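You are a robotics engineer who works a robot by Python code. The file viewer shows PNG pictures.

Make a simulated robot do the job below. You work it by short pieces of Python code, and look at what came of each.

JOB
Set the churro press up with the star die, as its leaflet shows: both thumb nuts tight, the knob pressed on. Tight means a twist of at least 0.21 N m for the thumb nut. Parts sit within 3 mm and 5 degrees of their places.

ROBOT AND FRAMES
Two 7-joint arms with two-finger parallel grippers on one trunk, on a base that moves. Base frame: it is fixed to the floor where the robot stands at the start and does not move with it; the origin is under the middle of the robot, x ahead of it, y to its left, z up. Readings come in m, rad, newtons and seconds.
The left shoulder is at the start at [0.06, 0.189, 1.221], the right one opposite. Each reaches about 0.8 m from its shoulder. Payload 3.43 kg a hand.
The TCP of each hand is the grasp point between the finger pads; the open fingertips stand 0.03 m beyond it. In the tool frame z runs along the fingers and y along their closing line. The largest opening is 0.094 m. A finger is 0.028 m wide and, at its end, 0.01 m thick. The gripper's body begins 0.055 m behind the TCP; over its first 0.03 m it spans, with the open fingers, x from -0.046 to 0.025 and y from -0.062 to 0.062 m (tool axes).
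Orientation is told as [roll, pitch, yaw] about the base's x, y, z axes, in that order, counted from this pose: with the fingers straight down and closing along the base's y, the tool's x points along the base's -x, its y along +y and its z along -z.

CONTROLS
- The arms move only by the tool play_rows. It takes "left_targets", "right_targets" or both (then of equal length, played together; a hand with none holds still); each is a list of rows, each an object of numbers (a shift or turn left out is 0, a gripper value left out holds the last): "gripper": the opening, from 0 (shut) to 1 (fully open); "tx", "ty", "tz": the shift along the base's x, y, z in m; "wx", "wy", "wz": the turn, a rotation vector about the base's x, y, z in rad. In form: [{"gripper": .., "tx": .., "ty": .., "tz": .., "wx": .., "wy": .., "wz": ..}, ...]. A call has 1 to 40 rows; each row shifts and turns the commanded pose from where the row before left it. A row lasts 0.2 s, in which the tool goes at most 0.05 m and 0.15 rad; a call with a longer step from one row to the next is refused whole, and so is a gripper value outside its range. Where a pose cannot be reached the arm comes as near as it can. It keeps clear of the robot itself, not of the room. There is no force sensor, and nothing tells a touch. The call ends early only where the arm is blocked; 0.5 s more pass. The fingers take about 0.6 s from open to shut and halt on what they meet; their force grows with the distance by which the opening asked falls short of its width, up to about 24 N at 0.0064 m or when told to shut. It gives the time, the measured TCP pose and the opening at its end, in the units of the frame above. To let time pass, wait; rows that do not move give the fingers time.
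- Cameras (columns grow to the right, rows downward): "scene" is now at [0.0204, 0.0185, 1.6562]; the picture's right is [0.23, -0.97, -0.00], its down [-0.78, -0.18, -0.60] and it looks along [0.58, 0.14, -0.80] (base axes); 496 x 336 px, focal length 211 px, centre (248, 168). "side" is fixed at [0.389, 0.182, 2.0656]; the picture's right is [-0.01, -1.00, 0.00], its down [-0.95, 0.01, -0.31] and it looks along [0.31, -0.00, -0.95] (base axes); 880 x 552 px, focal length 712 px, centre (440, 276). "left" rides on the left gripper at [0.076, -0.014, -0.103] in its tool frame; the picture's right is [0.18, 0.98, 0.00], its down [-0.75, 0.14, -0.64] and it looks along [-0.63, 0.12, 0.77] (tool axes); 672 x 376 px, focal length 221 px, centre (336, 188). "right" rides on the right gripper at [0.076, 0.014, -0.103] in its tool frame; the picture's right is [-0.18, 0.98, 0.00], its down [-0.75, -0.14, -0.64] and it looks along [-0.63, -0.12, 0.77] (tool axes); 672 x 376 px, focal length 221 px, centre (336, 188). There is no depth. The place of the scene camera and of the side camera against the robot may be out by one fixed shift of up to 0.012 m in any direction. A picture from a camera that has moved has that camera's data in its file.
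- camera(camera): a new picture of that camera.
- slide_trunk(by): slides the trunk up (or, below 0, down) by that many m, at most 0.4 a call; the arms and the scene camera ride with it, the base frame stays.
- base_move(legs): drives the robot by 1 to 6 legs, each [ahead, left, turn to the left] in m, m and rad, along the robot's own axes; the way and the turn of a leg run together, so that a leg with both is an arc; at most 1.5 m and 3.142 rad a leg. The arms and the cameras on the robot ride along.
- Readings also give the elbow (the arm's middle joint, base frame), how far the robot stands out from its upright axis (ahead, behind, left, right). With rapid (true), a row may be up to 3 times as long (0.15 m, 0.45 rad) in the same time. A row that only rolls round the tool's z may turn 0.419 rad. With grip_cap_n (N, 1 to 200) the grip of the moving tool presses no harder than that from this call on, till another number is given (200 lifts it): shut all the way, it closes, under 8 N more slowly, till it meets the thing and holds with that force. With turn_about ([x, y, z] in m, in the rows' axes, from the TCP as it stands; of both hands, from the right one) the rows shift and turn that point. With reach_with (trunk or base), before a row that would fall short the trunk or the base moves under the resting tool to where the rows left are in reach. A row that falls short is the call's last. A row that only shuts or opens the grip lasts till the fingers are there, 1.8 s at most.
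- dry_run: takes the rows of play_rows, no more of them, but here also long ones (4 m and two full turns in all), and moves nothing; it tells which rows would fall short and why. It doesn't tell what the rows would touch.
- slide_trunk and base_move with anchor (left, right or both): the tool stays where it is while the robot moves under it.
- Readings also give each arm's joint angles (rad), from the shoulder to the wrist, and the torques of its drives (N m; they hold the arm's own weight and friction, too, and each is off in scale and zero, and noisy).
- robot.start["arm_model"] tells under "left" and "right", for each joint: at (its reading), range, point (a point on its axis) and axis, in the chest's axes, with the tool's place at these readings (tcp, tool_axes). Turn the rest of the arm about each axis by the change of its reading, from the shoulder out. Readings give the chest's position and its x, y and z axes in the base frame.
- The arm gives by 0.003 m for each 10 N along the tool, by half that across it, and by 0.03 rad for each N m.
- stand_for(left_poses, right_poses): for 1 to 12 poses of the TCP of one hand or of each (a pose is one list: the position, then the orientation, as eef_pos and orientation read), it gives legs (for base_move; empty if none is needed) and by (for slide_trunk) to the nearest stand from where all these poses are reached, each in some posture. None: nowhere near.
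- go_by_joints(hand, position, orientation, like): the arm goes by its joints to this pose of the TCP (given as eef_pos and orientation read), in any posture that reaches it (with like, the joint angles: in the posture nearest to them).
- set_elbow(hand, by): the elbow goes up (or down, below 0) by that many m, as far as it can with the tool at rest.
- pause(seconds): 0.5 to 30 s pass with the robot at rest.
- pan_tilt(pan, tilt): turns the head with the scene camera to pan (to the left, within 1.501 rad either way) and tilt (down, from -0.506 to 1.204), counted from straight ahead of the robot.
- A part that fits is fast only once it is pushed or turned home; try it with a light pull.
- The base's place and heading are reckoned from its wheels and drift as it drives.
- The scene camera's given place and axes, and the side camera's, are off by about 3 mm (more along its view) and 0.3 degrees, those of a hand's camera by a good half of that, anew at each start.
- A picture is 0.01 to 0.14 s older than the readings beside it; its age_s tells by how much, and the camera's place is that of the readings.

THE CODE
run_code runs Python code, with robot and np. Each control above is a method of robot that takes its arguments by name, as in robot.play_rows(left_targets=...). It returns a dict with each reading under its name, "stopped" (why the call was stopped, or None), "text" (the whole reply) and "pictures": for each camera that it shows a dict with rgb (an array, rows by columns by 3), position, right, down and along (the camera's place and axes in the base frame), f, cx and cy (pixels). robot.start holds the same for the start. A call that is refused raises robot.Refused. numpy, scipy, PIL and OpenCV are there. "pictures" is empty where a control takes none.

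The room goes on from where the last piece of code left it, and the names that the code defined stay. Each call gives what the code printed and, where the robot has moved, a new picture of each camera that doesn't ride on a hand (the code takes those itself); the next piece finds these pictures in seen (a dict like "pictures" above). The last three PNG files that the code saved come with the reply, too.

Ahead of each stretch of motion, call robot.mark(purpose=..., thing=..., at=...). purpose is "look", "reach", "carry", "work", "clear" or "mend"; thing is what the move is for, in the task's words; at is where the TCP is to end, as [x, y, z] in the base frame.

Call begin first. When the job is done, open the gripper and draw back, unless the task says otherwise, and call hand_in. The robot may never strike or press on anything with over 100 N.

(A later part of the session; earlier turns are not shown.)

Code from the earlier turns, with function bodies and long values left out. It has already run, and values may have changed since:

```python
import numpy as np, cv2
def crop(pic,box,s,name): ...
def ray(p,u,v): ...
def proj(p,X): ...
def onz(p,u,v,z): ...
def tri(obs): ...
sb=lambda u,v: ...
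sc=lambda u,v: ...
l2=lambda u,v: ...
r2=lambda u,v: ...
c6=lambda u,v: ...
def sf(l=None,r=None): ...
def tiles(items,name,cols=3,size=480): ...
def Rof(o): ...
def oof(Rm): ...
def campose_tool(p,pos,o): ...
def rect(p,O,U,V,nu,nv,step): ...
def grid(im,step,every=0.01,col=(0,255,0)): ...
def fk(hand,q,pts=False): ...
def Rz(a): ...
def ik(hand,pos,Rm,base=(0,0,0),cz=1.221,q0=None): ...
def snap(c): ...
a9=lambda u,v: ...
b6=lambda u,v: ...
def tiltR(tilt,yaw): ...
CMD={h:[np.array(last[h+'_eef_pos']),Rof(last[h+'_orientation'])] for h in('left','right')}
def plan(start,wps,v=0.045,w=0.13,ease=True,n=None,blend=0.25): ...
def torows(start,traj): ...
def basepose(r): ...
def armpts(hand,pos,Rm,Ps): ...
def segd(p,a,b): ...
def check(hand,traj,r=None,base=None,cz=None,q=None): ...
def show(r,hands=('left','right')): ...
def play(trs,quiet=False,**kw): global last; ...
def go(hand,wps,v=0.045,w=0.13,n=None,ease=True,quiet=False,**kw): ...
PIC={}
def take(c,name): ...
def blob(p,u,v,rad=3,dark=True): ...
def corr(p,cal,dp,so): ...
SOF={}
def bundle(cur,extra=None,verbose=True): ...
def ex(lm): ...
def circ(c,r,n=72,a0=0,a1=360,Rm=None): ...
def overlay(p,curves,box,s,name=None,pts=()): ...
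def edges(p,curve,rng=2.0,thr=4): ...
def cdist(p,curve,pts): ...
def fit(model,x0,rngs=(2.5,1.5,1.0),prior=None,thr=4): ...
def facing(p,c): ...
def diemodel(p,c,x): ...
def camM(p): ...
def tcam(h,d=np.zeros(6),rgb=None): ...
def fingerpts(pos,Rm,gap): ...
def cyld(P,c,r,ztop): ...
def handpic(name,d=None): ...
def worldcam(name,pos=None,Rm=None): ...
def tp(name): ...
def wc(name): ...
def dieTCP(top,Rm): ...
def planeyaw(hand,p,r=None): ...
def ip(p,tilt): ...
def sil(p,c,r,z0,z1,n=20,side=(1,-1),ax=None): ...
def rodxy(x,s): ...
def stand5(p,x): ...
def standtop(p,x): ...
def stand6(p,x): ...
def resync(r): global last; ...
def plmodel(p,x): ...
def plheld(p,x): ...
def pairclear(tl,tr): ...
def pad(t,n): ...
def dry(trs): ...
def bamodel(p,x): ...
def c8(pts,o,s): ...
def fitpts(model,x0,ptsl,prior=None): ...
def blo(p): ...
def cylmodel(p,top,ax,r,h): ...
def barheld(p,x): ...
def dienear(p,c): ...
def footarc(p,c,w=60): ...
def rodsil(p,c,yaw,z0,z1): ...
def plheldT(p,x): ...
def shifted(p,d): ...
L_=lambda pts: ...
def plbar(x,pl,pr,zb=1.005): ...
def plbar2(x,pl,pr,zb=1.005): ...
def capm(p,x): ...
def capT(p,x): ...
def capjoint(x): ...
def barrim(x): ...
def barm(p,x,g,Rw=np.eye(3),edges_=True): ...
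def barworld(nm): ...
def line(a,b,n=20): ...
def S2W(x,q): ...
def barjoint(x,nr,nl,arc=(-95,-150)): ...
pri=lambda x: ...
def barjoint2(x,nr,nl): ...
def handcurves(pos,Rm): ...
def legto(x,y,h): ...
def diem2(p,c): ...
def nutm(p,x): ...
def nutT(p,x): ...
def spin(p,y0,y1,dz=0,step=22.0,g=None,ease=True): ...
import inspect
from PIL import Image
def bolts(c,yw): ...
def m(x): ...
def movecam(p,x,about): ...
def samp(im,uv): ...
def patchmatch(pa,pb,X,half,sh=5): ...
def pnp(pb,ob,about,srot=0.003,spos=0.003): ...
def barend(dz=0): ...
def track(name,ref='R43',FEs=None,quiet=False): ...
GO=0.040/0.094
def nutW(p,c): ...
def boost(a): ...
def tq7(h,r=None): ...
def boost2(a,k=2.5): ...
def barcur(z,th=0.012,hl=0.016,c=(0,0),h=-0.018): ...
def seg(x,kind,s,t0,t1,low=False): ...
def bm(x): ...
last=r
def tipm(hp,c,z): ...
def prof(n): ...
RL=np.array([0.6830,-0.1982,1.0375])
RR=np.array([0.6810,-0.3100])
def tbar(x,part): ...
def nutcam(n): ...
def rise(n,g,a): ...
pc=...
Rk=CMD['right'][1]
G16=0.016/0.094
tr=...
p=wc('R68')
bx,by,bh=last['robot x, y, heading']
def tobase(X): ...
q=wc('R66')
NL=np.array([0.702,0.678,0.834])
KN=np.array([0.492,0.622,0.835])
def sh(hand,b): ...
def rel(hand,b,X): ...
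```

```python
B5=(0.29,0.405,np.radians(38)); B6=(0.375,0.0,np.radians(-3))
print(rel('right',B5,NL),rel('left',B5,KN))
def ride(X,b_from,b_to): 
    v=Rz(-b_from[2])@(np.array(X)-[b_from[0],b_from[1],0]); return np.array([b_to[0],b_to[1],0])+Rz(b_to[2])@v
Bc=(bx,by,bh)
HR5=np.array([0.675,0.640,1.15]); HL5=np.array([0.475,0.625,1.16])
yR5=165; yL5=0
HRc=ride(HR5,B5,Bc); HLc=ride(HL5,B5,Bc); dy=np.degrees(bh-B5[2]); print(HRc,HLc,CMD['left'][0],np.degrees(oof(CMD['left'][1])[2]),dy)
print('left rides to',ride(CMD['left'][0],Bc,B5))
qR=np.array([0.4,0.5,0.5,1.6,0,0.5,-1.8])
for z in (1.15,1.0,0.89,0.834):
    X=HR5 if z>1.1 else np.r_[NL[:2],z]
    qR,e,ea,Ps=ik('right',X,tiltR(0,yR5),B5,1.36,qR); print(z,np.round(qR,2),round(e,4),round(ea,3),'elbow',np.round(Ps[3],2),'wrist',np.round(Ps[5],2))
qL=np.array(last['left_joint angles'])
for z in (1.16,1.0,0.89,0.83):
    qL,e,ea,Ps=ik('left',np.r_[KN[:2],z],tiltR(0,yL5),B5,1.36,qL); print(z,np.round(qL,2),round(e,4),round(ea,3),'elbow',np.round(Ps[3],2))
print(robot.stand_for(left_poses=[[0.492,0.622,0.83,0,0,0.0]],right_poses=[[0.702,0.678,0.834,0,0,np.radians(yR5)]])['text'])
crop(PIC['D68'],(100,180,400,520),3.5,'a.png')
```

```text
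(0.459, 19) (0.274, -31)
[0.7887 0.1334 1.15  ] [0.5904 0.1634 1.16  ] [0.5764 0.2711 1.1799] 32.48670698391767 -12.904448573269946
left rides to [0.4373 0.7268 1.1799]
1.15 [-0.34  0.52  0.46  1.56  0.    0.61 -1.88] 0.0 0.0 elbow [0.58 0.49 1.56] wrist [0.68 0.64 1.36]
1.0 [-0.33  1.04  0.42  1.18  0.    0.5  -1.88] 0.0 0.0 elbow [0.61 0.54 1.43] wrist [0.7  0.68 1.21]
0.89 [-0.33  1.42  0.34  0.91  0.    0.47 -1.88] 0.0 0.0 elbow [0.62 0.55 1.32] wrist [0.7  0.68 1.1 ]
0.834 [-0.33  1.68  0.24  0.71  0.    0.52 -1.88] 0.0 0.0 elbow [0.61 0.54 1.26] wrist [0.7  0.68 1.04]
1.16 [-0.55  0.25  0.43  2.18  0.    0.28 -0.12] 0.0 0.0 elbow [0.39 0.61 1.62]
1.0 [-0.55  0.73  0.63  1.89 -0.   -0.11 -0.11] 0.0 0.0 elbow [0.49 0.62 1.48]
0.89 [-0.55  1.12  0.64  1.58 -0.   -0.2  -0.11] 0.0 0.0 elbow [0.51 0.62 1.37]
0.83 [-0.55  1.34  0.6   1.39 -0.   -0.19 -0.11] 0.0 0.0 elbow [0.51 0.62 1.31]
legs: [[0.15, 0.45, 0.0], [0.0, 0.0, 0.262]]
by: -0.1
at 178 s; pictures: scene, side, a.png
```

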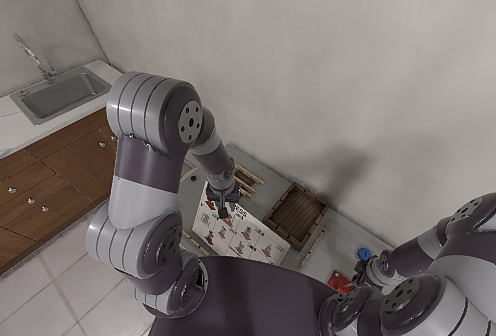

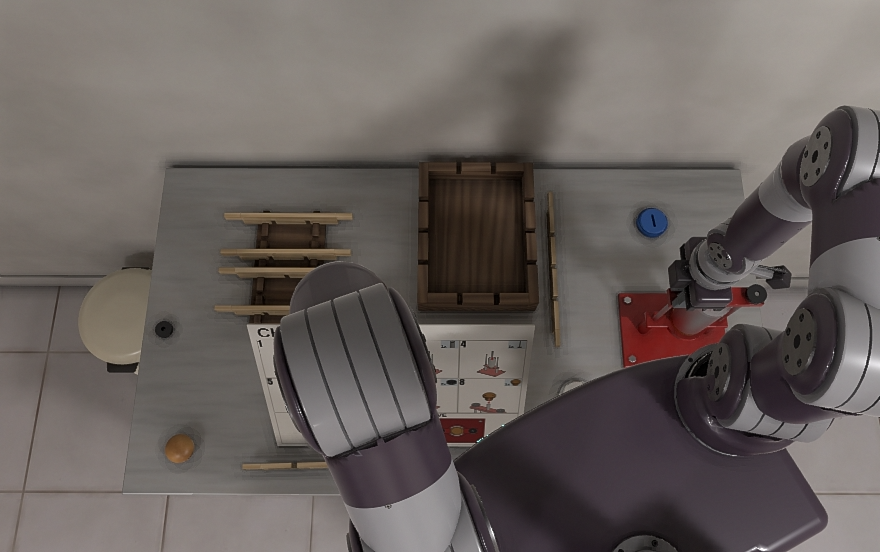

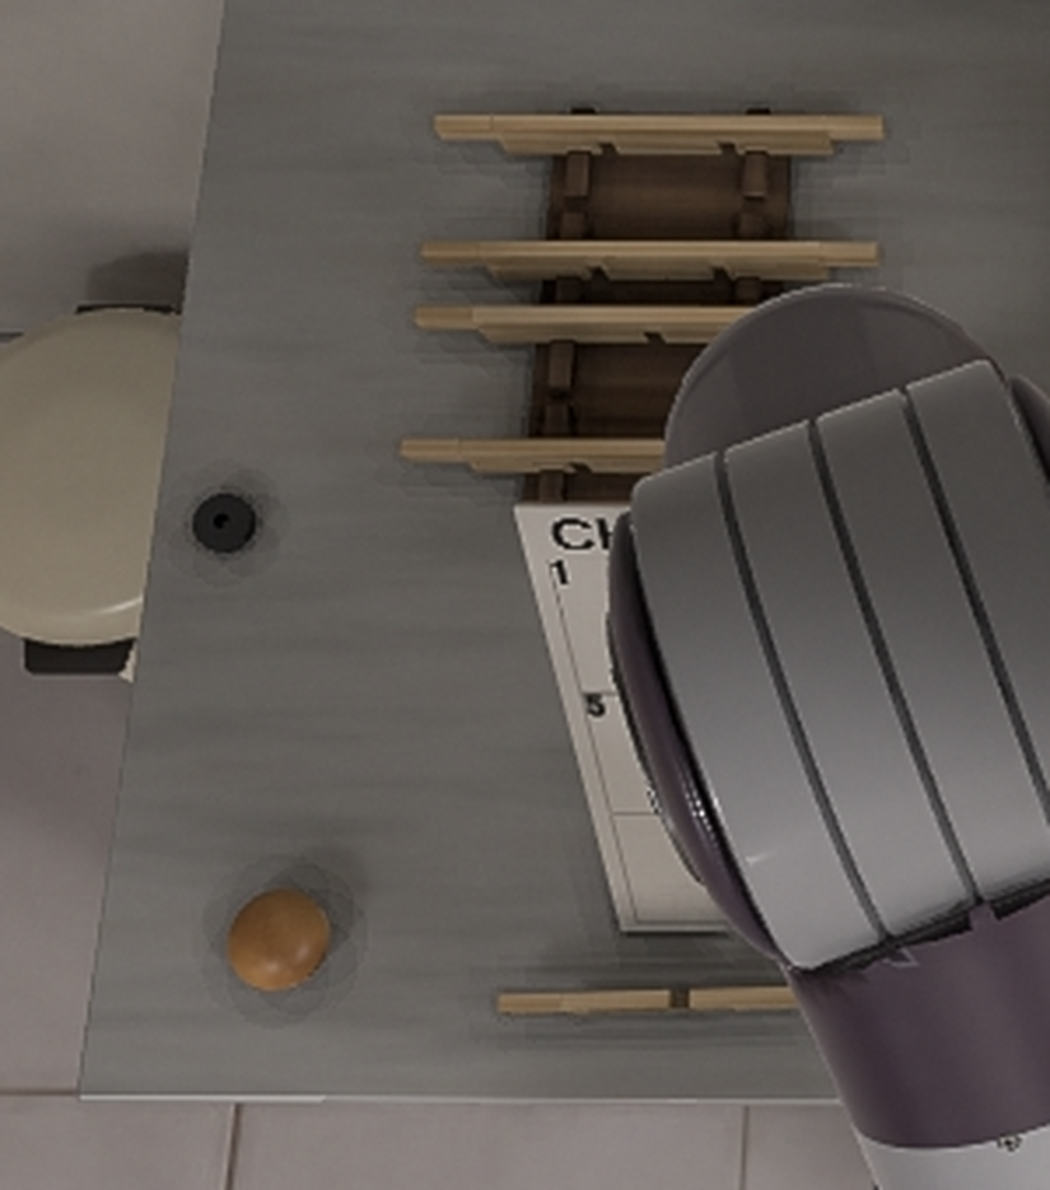

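```python
B5=(0.29,0.42,np.radians(40))
HR5=np.array([0.675,0.645,1.14]); HRc=ride(HR5,B5,Bc); dy=np.degrees(bh-B5[2])
G50=0.05/0.094
tr=plan(CMD['right'],[([0.685,-0.1985,1.11],Rk,None),(HRc,tiltR(0,yR5+dy),G50)],v=0.045)
for t in tr: print(np.round(t[0],3),t[2])
print(pairclear([(CMD['left'][0],CMD['left'][1],None)],tr))
if dry({'right':tr}):
    robot.mark(purpose='reach',thing='second thumb nut',at=[0.702,0.678,0.834])
    r=play({'right':tr})
    take('side','D69'); take('right','R69'); take('left','L69')
    tiles([(PIC[n]['rgb'],(720,298),55) for n in ['D43','D69']],'a.png',2,660)
    print(legto(*B5))
```

```text
[ 0.685 -0.198  1.078] None
[ 0.689 -0.186  1.109] 0.5319148936170213
[ 0.701 -0.152  1.115] 0.5319148936170213
[ 0.714 -0.115  1.118] 0.5319148936170213
[ 0.726 -0.079  1.122] 0.5319148936170213
[ 0.739 -0.043  1.125] 0.5319148936170213
[ 0.751 -0.006  1.129] 0.5319148936170213
[0.764 0.03  1.132] 0.5319148936170213
[0.776 0.067 1.136] 0.5319148936170213
[0.786 0.096 1.139] 0.5319148936170213
[0.791 0.109 1.14 ] 0.5319148936170213
[0.348, 0.337, 0.315, 0.295, 0.269, 0.244, 0.215, 0.187, 0.164, 0.15, 0.145]
every row is in reach
right [0.7899, 0.1088, 1.141] [0.005, 0.001, 2.627] gap 0.0505 
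  q [-0.29, 0.82, -0.188, 2.018, -0.003, 0.496, -1.892] tq [0.12, -15.04, -7.58, -3.39, -0.02, -0.08, -0.07] elb [0.6683, 0.0032, 1.5661]
  cmd [0.7908 0.1087 1.14  ] [0.     0.     2.6197]  diff [-0.0009  0.0001  0.001 ] [-0.0048  0.0016  0.0073]
t 181.7 stopped None base [0.3609, -0.0097, 0.438] chest [0.3606, -0.0103, 1.3531]
[0.17189934688097877, 0.40148809930708435, 0.2601317007977318]
at 182 s; pictures: scene, side, a.png
```

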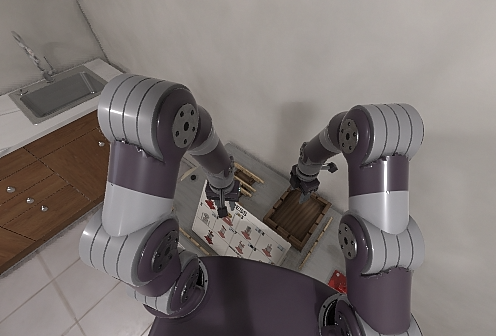

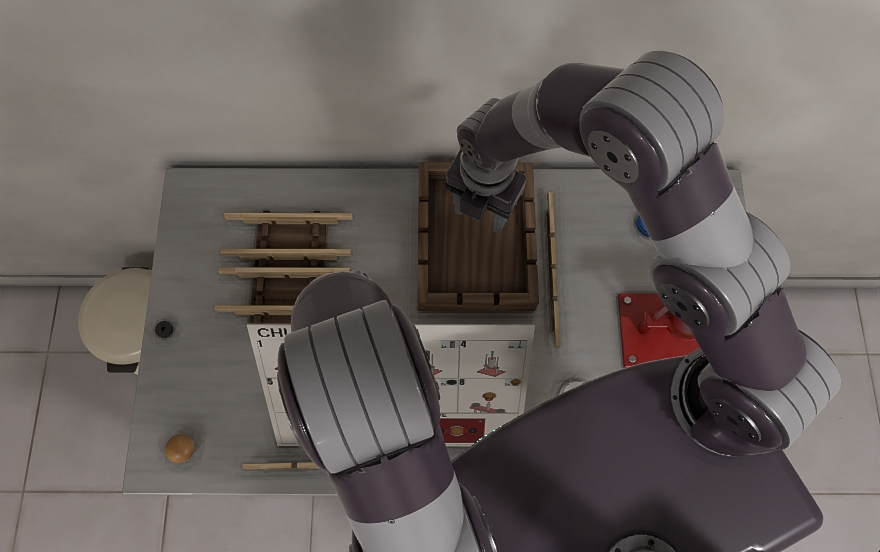

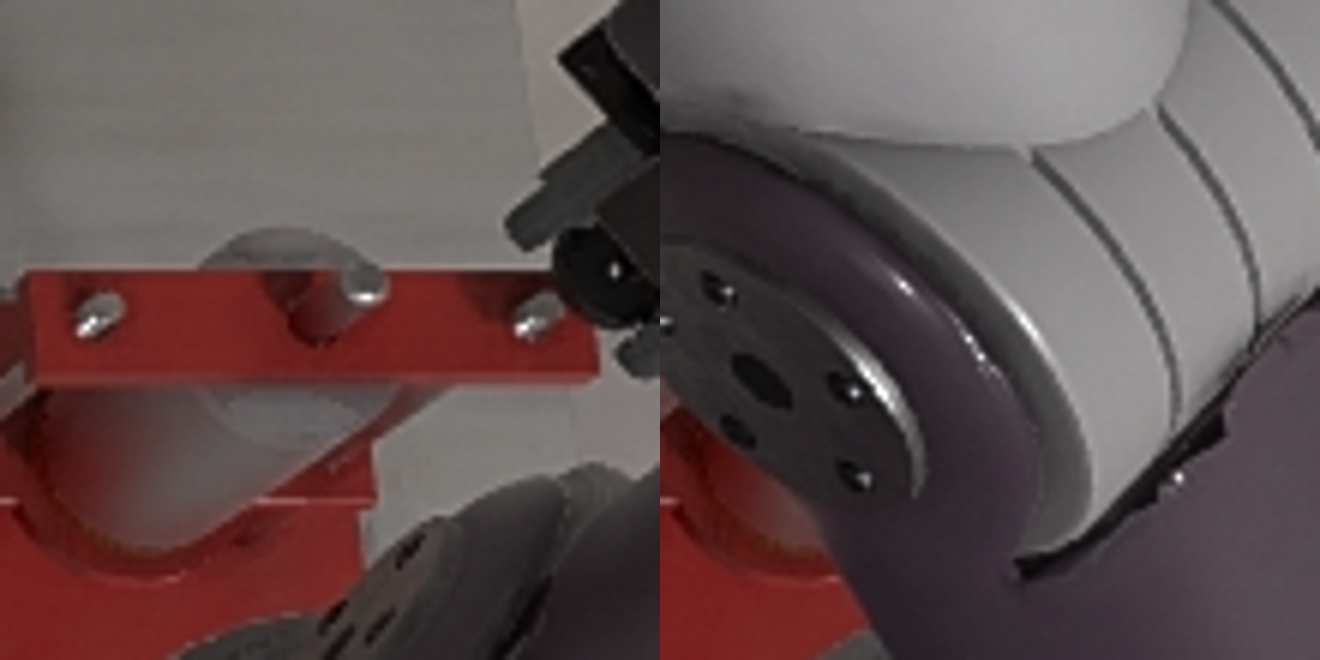

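```python
r=robot.base_move(legs=[legto(*B5)]); print(r['stopped']); resync(r); STAND=5; show(r)
take('side','D70'); take('right','R70'); take('left','L70'); take('scene','S70')
o=Image.new('RGB',(1344,1504)); o.paste(Image.fromarray(PIC['R70']['rgb']).resize((1344,752),Image.LANCZOS),(0,0)); o.paste(Image.fromarray(PIC['L70']['rgb']).resize((1344,752),Image.LANCZOS),(0,752)); o.save('a.png')
tiles([(PIC[n]['rgb'],(720,298),55) for n in ['D43','D70']],'b.png',2,660)
```

```text
None
left [0.4272, 0.7431, 1.1799] [-0.001, -0.002, 0.825] gap 0.0334 
  q [-0.119, 0.099, 0.457, 2.231, -0.012, 0.349, 0.258] tq [-0.43, -5.71, -5.5, -1.74, -0.02, 0.15, 0.12] elb [0.3224, 0.6639, 1.6275]
  cmd [0.4272 0.7431 1.1799] [-0.001 -0.002  0.825]  diff [0. 0. 0.] [0. 0. 0.]
right [0.6738, 0.6419, 1.1415] [0.008, 0.001, 2.882] gap 0.0505 
  q [-0.286, 0.815, -0.187, 2.025, -0.003, 0.492, -1.895] tq [0.99, -15.57, -7.64, -3.05, 0.07, -0.09, -0.12] elb [0.5871, 0.5069, 1.573]
  cmd [0.6738 0.6419 1.1415] [0.008 0.001 2.882]  diff [0. 0. 0.] [0. 0. 0.]
t 184.2 stopped None base [0.2864, 0.4114, 0.696] chest [0.2886, 0.4185, 1.3521]
at 184 s; pictures: scene, side, a.png, b.png
```

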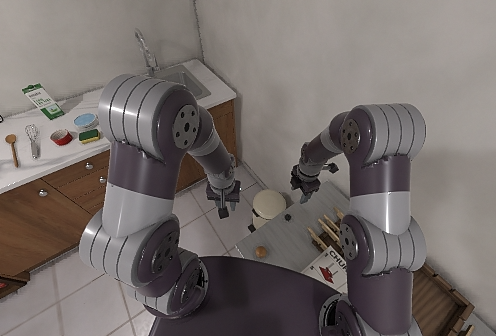

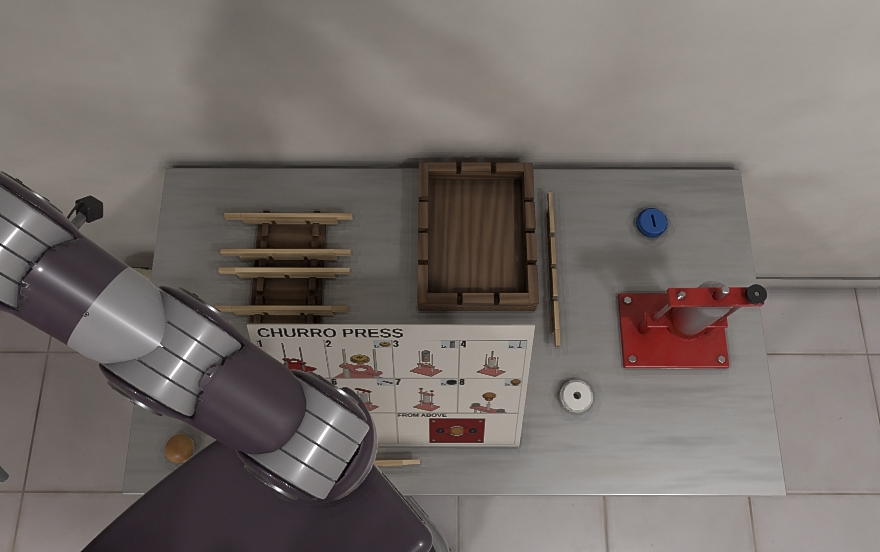

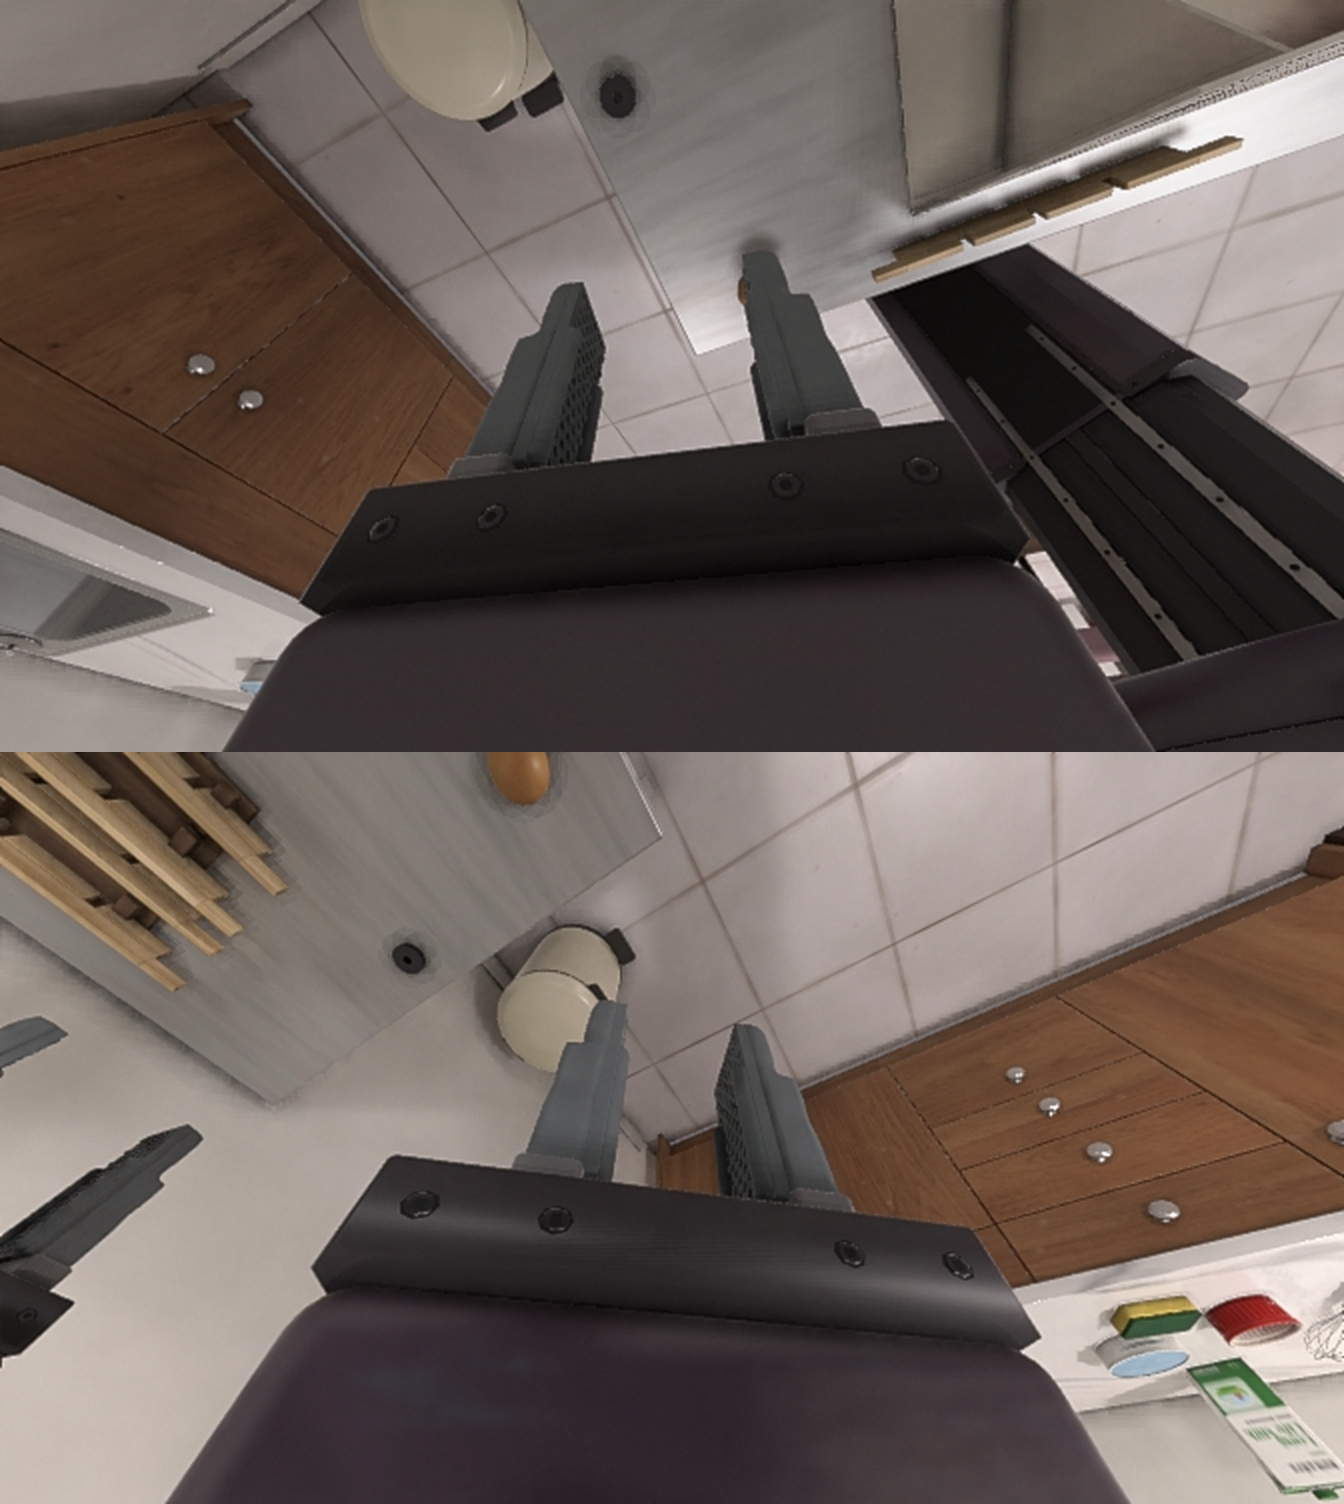

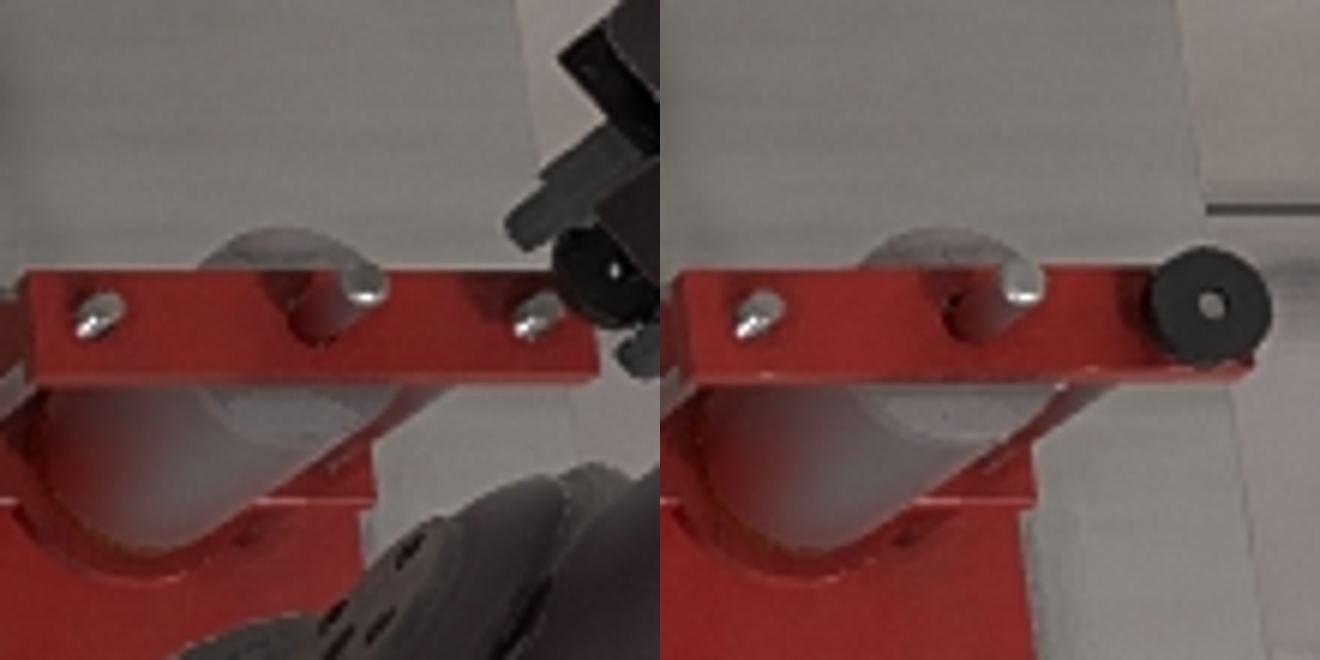

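```python
Bn=tuple(last['robot x, y, heading'])
pr_=ride([0.7908,0.1087,1.14],Bc,Bn); pl_=ride(PIC['L69']['cmd'][0],Bc,Bn); print(pr_,pl_,2.6197+Bn[2]-bh,oof(PIC['L69']['cmd'][1]))
for n in('R70','L70'): print(n,PIC[n]['position'],wc(n)['position'],np.round(PIC[n]['along'],4),np.round(wc(n)['along'],4))
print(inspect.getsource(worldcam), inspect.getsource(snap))
tiles([(boost2(PIC['R70']['rgb']),(309,48),18),(boost2(PIC['L70']['rgb']),(204,103),18),(PIC['L70']['rgb'],(260,20),30),(PIC['S70']['rgb'],(261,253),14),(PIC['D70']['rgb'],(180,448),24),(PIC['R70']['rgb'],(375,145),18)],'a.png',3,450)
```

```text
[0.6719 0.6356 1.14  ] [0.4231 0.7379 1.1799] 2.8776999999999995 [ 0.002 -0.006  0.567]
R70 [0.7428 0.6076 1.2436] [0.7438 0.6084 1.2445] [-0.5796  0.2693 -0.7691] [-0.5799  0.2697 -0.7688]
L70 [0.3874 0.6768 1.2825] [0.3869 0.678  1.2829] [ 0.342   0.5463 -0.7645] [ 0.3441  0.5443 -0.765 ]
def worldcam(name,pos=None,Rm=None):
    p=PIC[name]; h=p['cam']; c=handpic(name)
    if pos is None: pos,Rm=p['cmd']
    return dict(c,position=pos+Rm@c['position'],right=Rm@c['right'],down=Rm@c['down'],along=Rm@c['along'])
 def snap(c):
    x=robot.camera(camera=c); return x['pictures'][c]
at 184 s; pictures: a.png
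```

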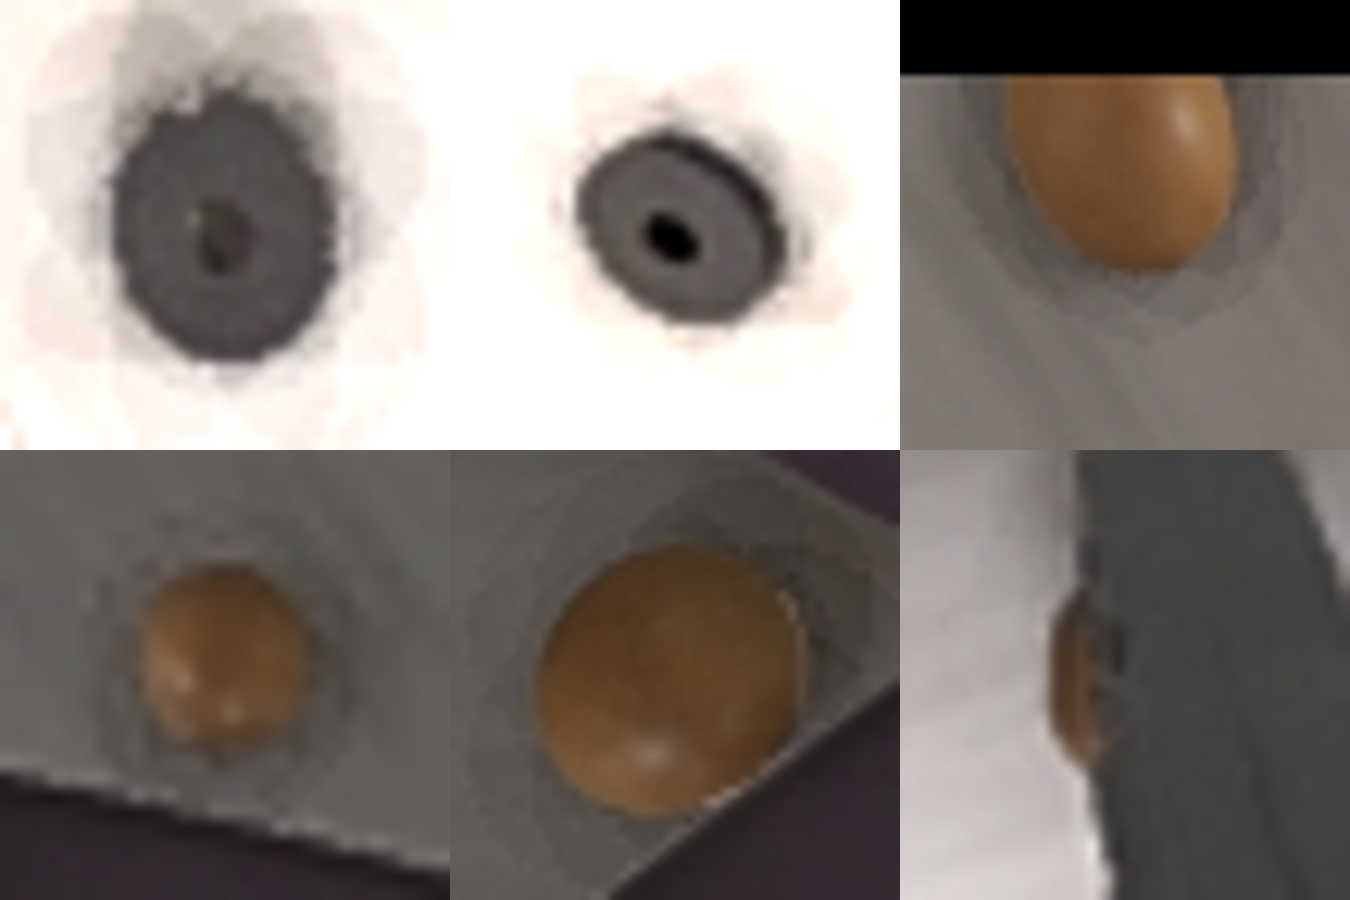

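```python
pR=wc('R70'); pL=wc('L70')
print(onz(pR,308.8,49.0,0.8125),onz(pL,203.8,104.0,0.8125),tri([(pR,308.8,49.0),(pL,203.8,104.0)]))
def ellsil(p,c,a,b,n=48,a0=0,a1=360,Rm=np.eye(3)):
    """outline of a spheroid: radius a across, b along its axis"""
    S_=Rm@np.diag([a,a,b]); o=np.linalg.solve(S_,p['position']-np.array(c)); D=np.linalg.norm(o); w=o/D
    e1=np.linalg.solve(S_,p['right']); e1=e1-w*(e1@w); e1/=np.linalg.norm(e1); e2=np.cross(e1,w)
    t=np.radians(np.linspace(a0,a1,n)); return np.array(c)+(w/D+np.sqrt(1-1/D**2)*(np.outer(np.cos(t),e1)+np.outer(np.sin(t),e2)))@S_.T
print(SOF if 'SOF' in globals() else None)
kL=onz(pL,259.5,5,0.825); print('knob by left',kL,'by scene',onz(PIC['S70'],260.9,251.9,0.825),'side',onz(PIC['D68'],179.7,448.5,0.825), 'nut side',onz(PIC['D68'],163.2,328.8,0.8125),'nut scene')
crop(PIC['S70'],(240,200,310,270),10,'a.png')
crop(PIC['D70'],(455,378,530,415),14,'b.png')
```

```text
[0.7098 0.6719 0.8125] [0.7104 0.6687 0.8125] (array([0.7096, 0.6702, 0.8143]), [[0.9, -0.3], [0.4, 0.7]])
{0: array([-0.0006,  0.0002,  0.0001]), 'w': array([-0.0054,  0.0001, -0.0029]), 1: array([0., 0., 0.])}
knob by left [0.4924 0.6162 0.825 ] by scene [0.4938 0.6182 0.825 ] side [0.4937 0.6226 0.825 ] nut side [0.7064 0.6782 0.8125] nut scene
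at 184 s; pictures: a.png, b.png
```

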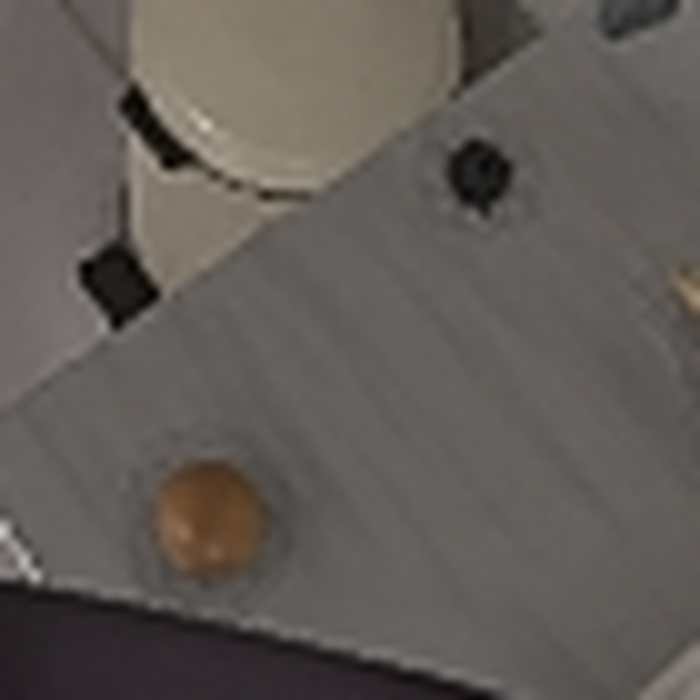

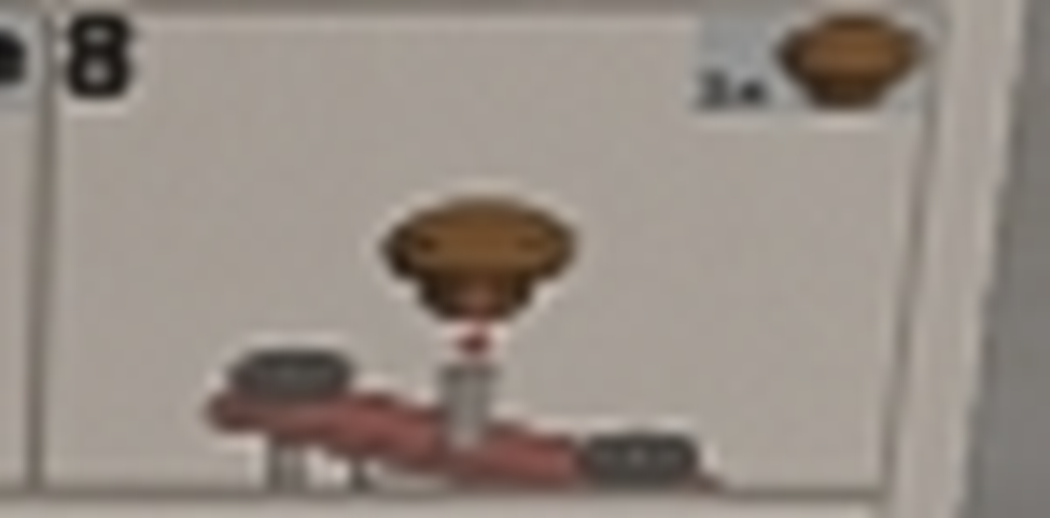

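```python
CMD['right']=[np.array([0.6730,0.6400,1.140]),tiltR(0,np.degrees(2.8777))]
CMD['left']=[np.array([0.4260,0.7420,1.180]),tiltR(0,np.degrees(0.825))]
NL=np.array([0.7098,0.6705,0.8125]); KN=np.array([0.4928,0.617,0.825])
Rr=tiltR(0,150); Rl=tiltR(0,30); G70=0.072/0.094
trR=plan(CMD['right'],[(np.r_[NL[:2],0.98],Rr,G50),(np.r_[NL[:2],0.868],Rr,G50)],v=0.045,n=9)
trL=plan(CMD['left'],[(np.r_[KN[:2],0.98],Rl,G70),(np.r_[KN[:2],0.895],Rl,G70)],v=0.045,n=9)
print(pairclear(trL,trR)); print([round(float(np.linalg.norm(a[0]-b[0])),3) for a,b in zip(trL[1:],trL)])
if dry({'left':trL,'right':trR}):
    robot.mark(purpose='reach',thing='second thumb nut and knob',at=[0.71,0.6705,0.833])
    r=play({'left':trL,'right':trR})
    take('right','R71'); take('left','L71')
    o=Image.new('RGB',(1344,1504)); o.paste(Image.fromarray(PIC['R71']['rgb']).resize((1344,752),Image.LANCZOS),(0,0)); o.paste(Image.fromarray(PIC['L71']['rgb']).resize((1344,752),Image.LANCZOS),(0,752)); o.save('a.png')
```

```text
[0.137, 0.124, 0.108, 0.092, 0.079, 0.06, 0.046, 0.038, 0.036]
[0.043, 0.043, 0.043, 0.043, 0.042, 0.041, 0.034, 0.015]
every row is in reach
left [0.4995, 0.6146, 0.8952] [0.003, -0.001, 0.529] gap 0.0715 
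  q [-0.641, 1.054, 0.66, 1.58, 0.024, -0.154, 0.445] tq [0.25, -8.77, -4.5, 0.2, 0.08, 0.12, 0.06] elb [0.5033, 0.6113, 1.3764]
  cmd [0.4928 0.617  0.895 ] [0.     0.     0.5236]  diff [ 0.0067 -0.0024  0.0002] [0.0031 0.0006 0.0054]
right [0.7109, 0.6703, 0.8695] [0.007, -0.003, 2.629] gap 0.0505 
  q [-0.262, 1.616, -0.094, 1.274, 0.0, 0.347, -1.667] tq [-0.25, -18.01, -8.56, -3.02, 0.04, 0.01, -0.05] elb [0.6407, 0.5702, 1.3203]
  cmd [0.7098 0.6705 0.868 ] [0.    0.    2.618]  diff [ 0.0011 -0.0002  0.0015] [-0.0046  0.0061  0.011 ]
t 187.1 stopped None base [0.2864, 0.4114, 0.696] chest [0.2911, 0.4139, 1.3526]
at 187 s; pictures: scene, side, a.png
```

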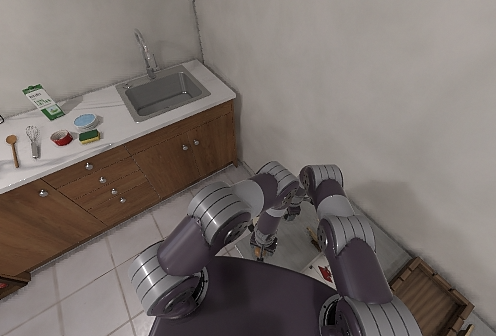

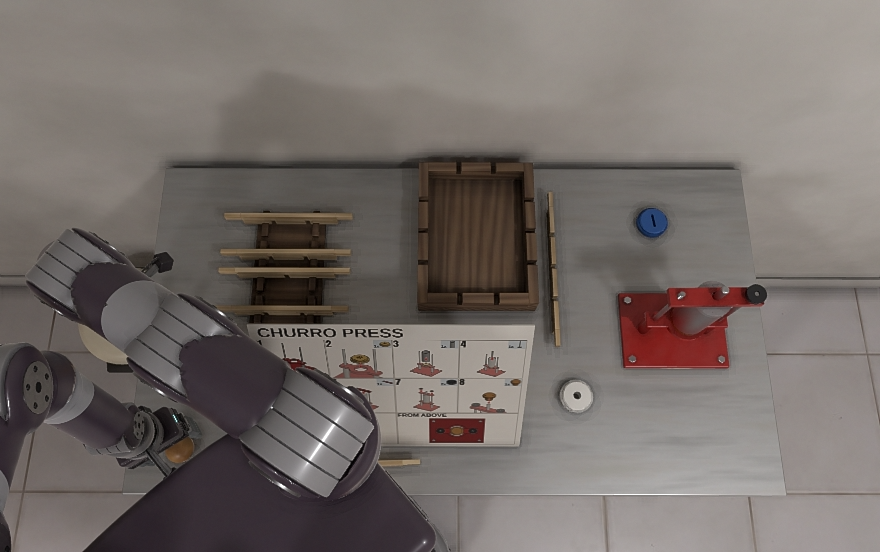

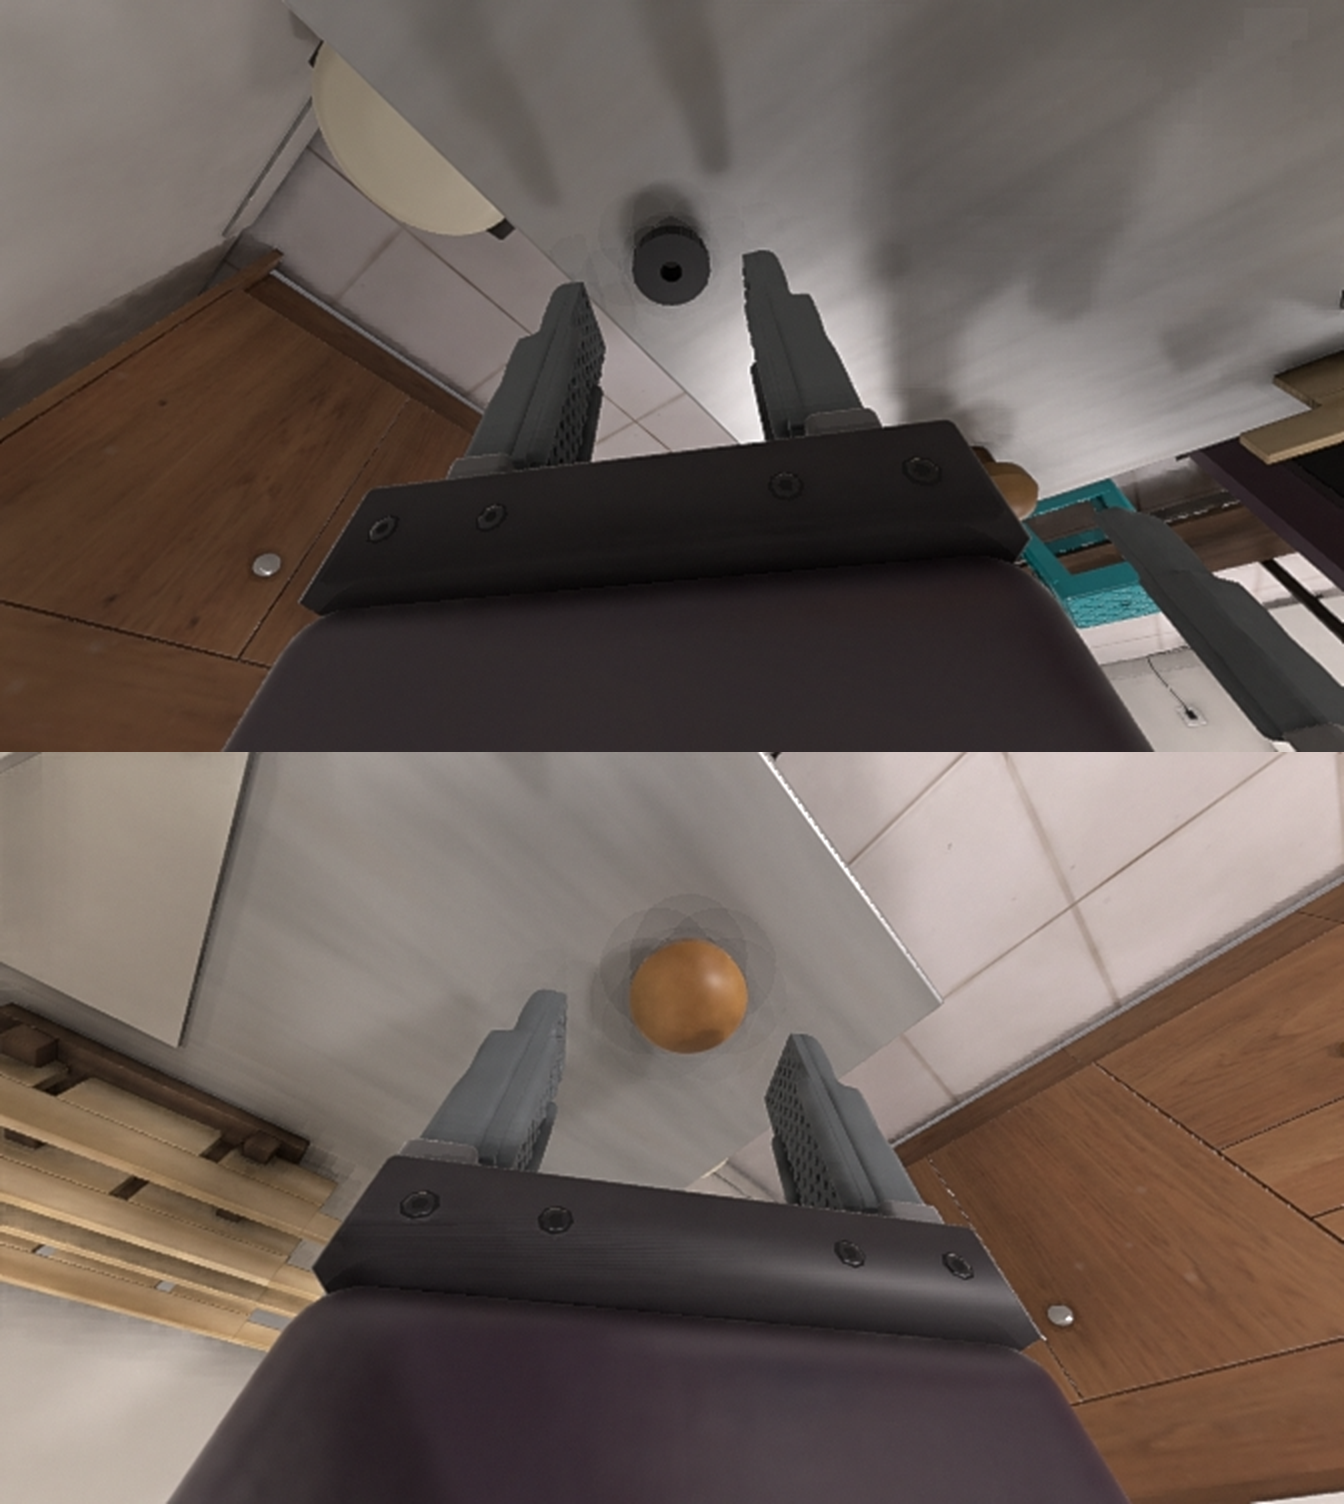

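```python
pR=wc('R71'); pL=wc('L71')
c0=onz(pR,335.5,135.5,0.8125); print(c0)
xn,_=fit(lambda x:nutm(pR,[x[0],x[1],x[2],0.015,0.0043,0.009]),c0,prior=lambda x:(x[2]-0.8125)/0.0015)
k0=onz(pL,344.2,122,0.825); print(k0)
def km(x): return [(pL,ellsil(pL,x[:3],x[3],x[4],60)),(pR,ellsil(pR,x[:3],x[3],x[4],20,-50,40)),(wc('L70'),ellsil(wc('L70'),x[:3],x[3],x[4],20,10,170))]
x0=np.r_[k0,0.022,0.015]
ims=[overlay(q,[cv],(u[0]-45,u[1]-45,u[0]+45,u[1]+45),5) for (q,cv),u in zip(km(x0),[(344,122),(500,245),(260,20)])]
o=Image.new('RGB',(1350,450))
for i,im in enumerate(ims): o.paste(im,(i*450,0))
o.save('a.png'); crop(pR,(470,205,535,275),12,'b.png')
```

```text
[0.7087 0.6711 0.8125]
fit [0.709  0.6706 0.8143] sd mm [0.13 0.11 0.32] rms px [(40, 0.08), (20, 0.24), (29, 0.22)]
[0.4944 0.6185 0.825 ]
at 187 s; pictures: a.png, b.png
```

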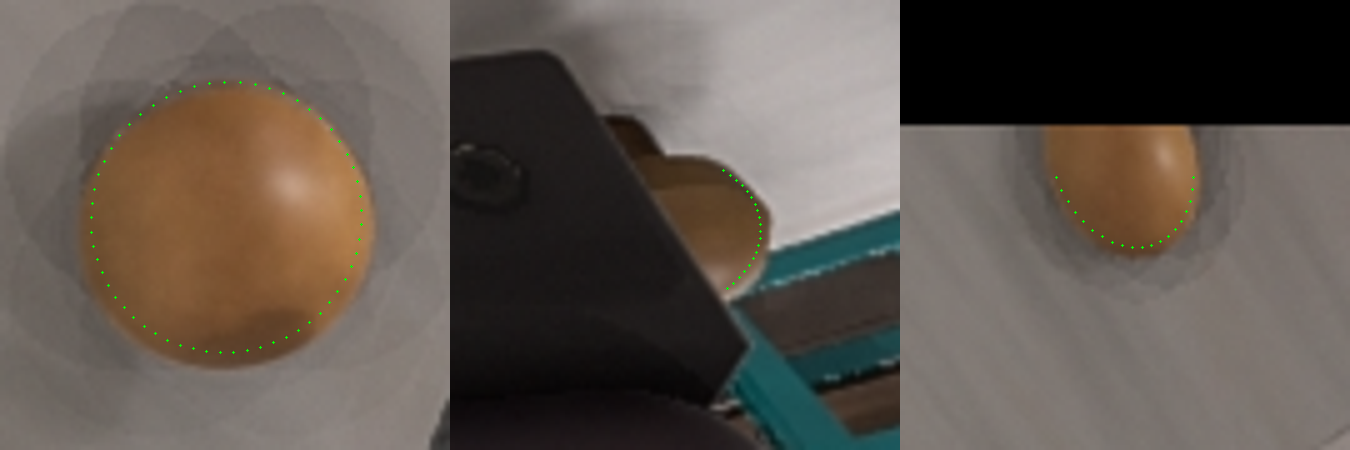

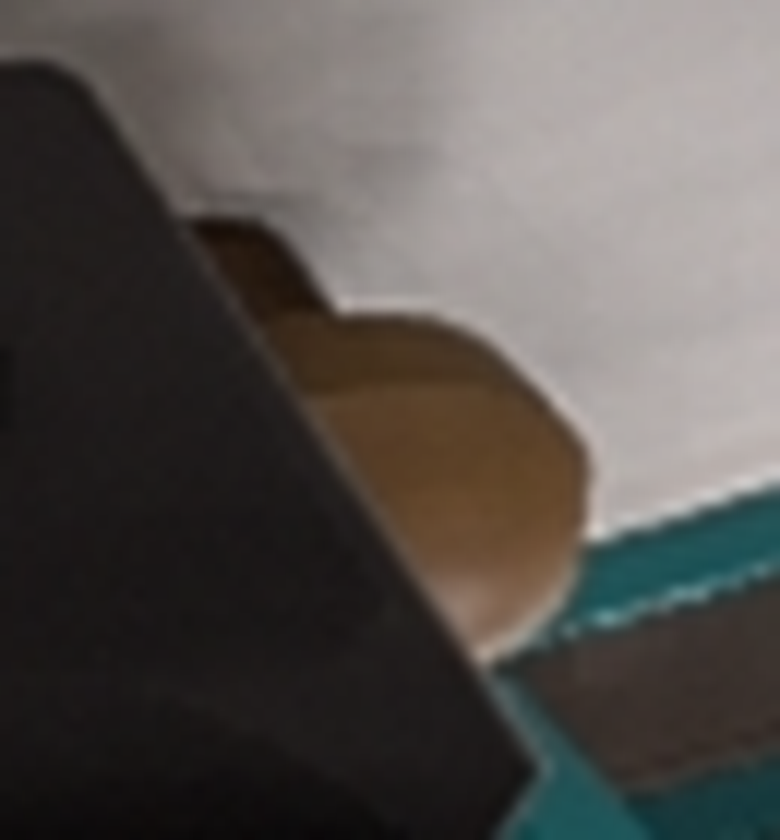

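```python
def knobm(p,x):
    c=np.array(x[:2]); f=facing(p,np.r_[c,0]); r_,z0,z1=x[2:5]
    return [(p,circ(np.r_[c,z0],r_,30,f-70,f+70)),(p,circ(np.r_[c,z1],r_,30,f+105,f+255))]
def km2(x):
    c=np.array(x[:2]); f=facing(pR,np.r_[c,0]); r_,z0,z1=x[2:5]
    s=sil(pR,c,r_,z0+0.001,z1-0.001,8); s=max(s,key=lambda a:proj(pR,a[1])[:,0].mean())
    arcs=[circ(np.r_[c,z],r_,12,f+sg*10,f+sg*65) for z in(z0,z1) for sg in(1,-1)]
    a0=max(arcs[:2],key=lambda a:proj(pR,a)[:,0].mean()); a1=max(arcs[2:],key=lambda a:proj(pR,a)[:,0].mean())
    return knobm(pL,x)+[s,(pR,a0),(pR,a1)]+knobm(wc('L70'),x)[1:]
xk,E=fit(km2,[0.4944,0.6185,0.024,0.818,0.829],rngs=(3,2,1.2))
cur=km2(xk)
ims=[overlay(pL,[c for q,c in cur[:2]],(299,77,389,167),7),overlay(pR,[c for q,c in cur[2:5]]+[circ([xk[0],xk[1],0.8005],0.012,30),line([xk[0],xk[1],0.83],[xk[0],xk[1],0.845],4)],(470,205,533,268),10)]
o=Image.new('RGB',(1260,630))
for i,im in enumerate(ims): o.paste(im,(i*630,0))
o.save('a.png')
```

```text
fit [0.4955 0.6194 0.0231 0.8211 0.8291] sd mm [0.06 0.07 0.05 0.18 0.13] rms px [(21, 0.22), (29, 0.2), (8, 0.51), (10, 0.28), (8, 0.14), (20, 0.27)]
at 187 s; pictures: a.png
```

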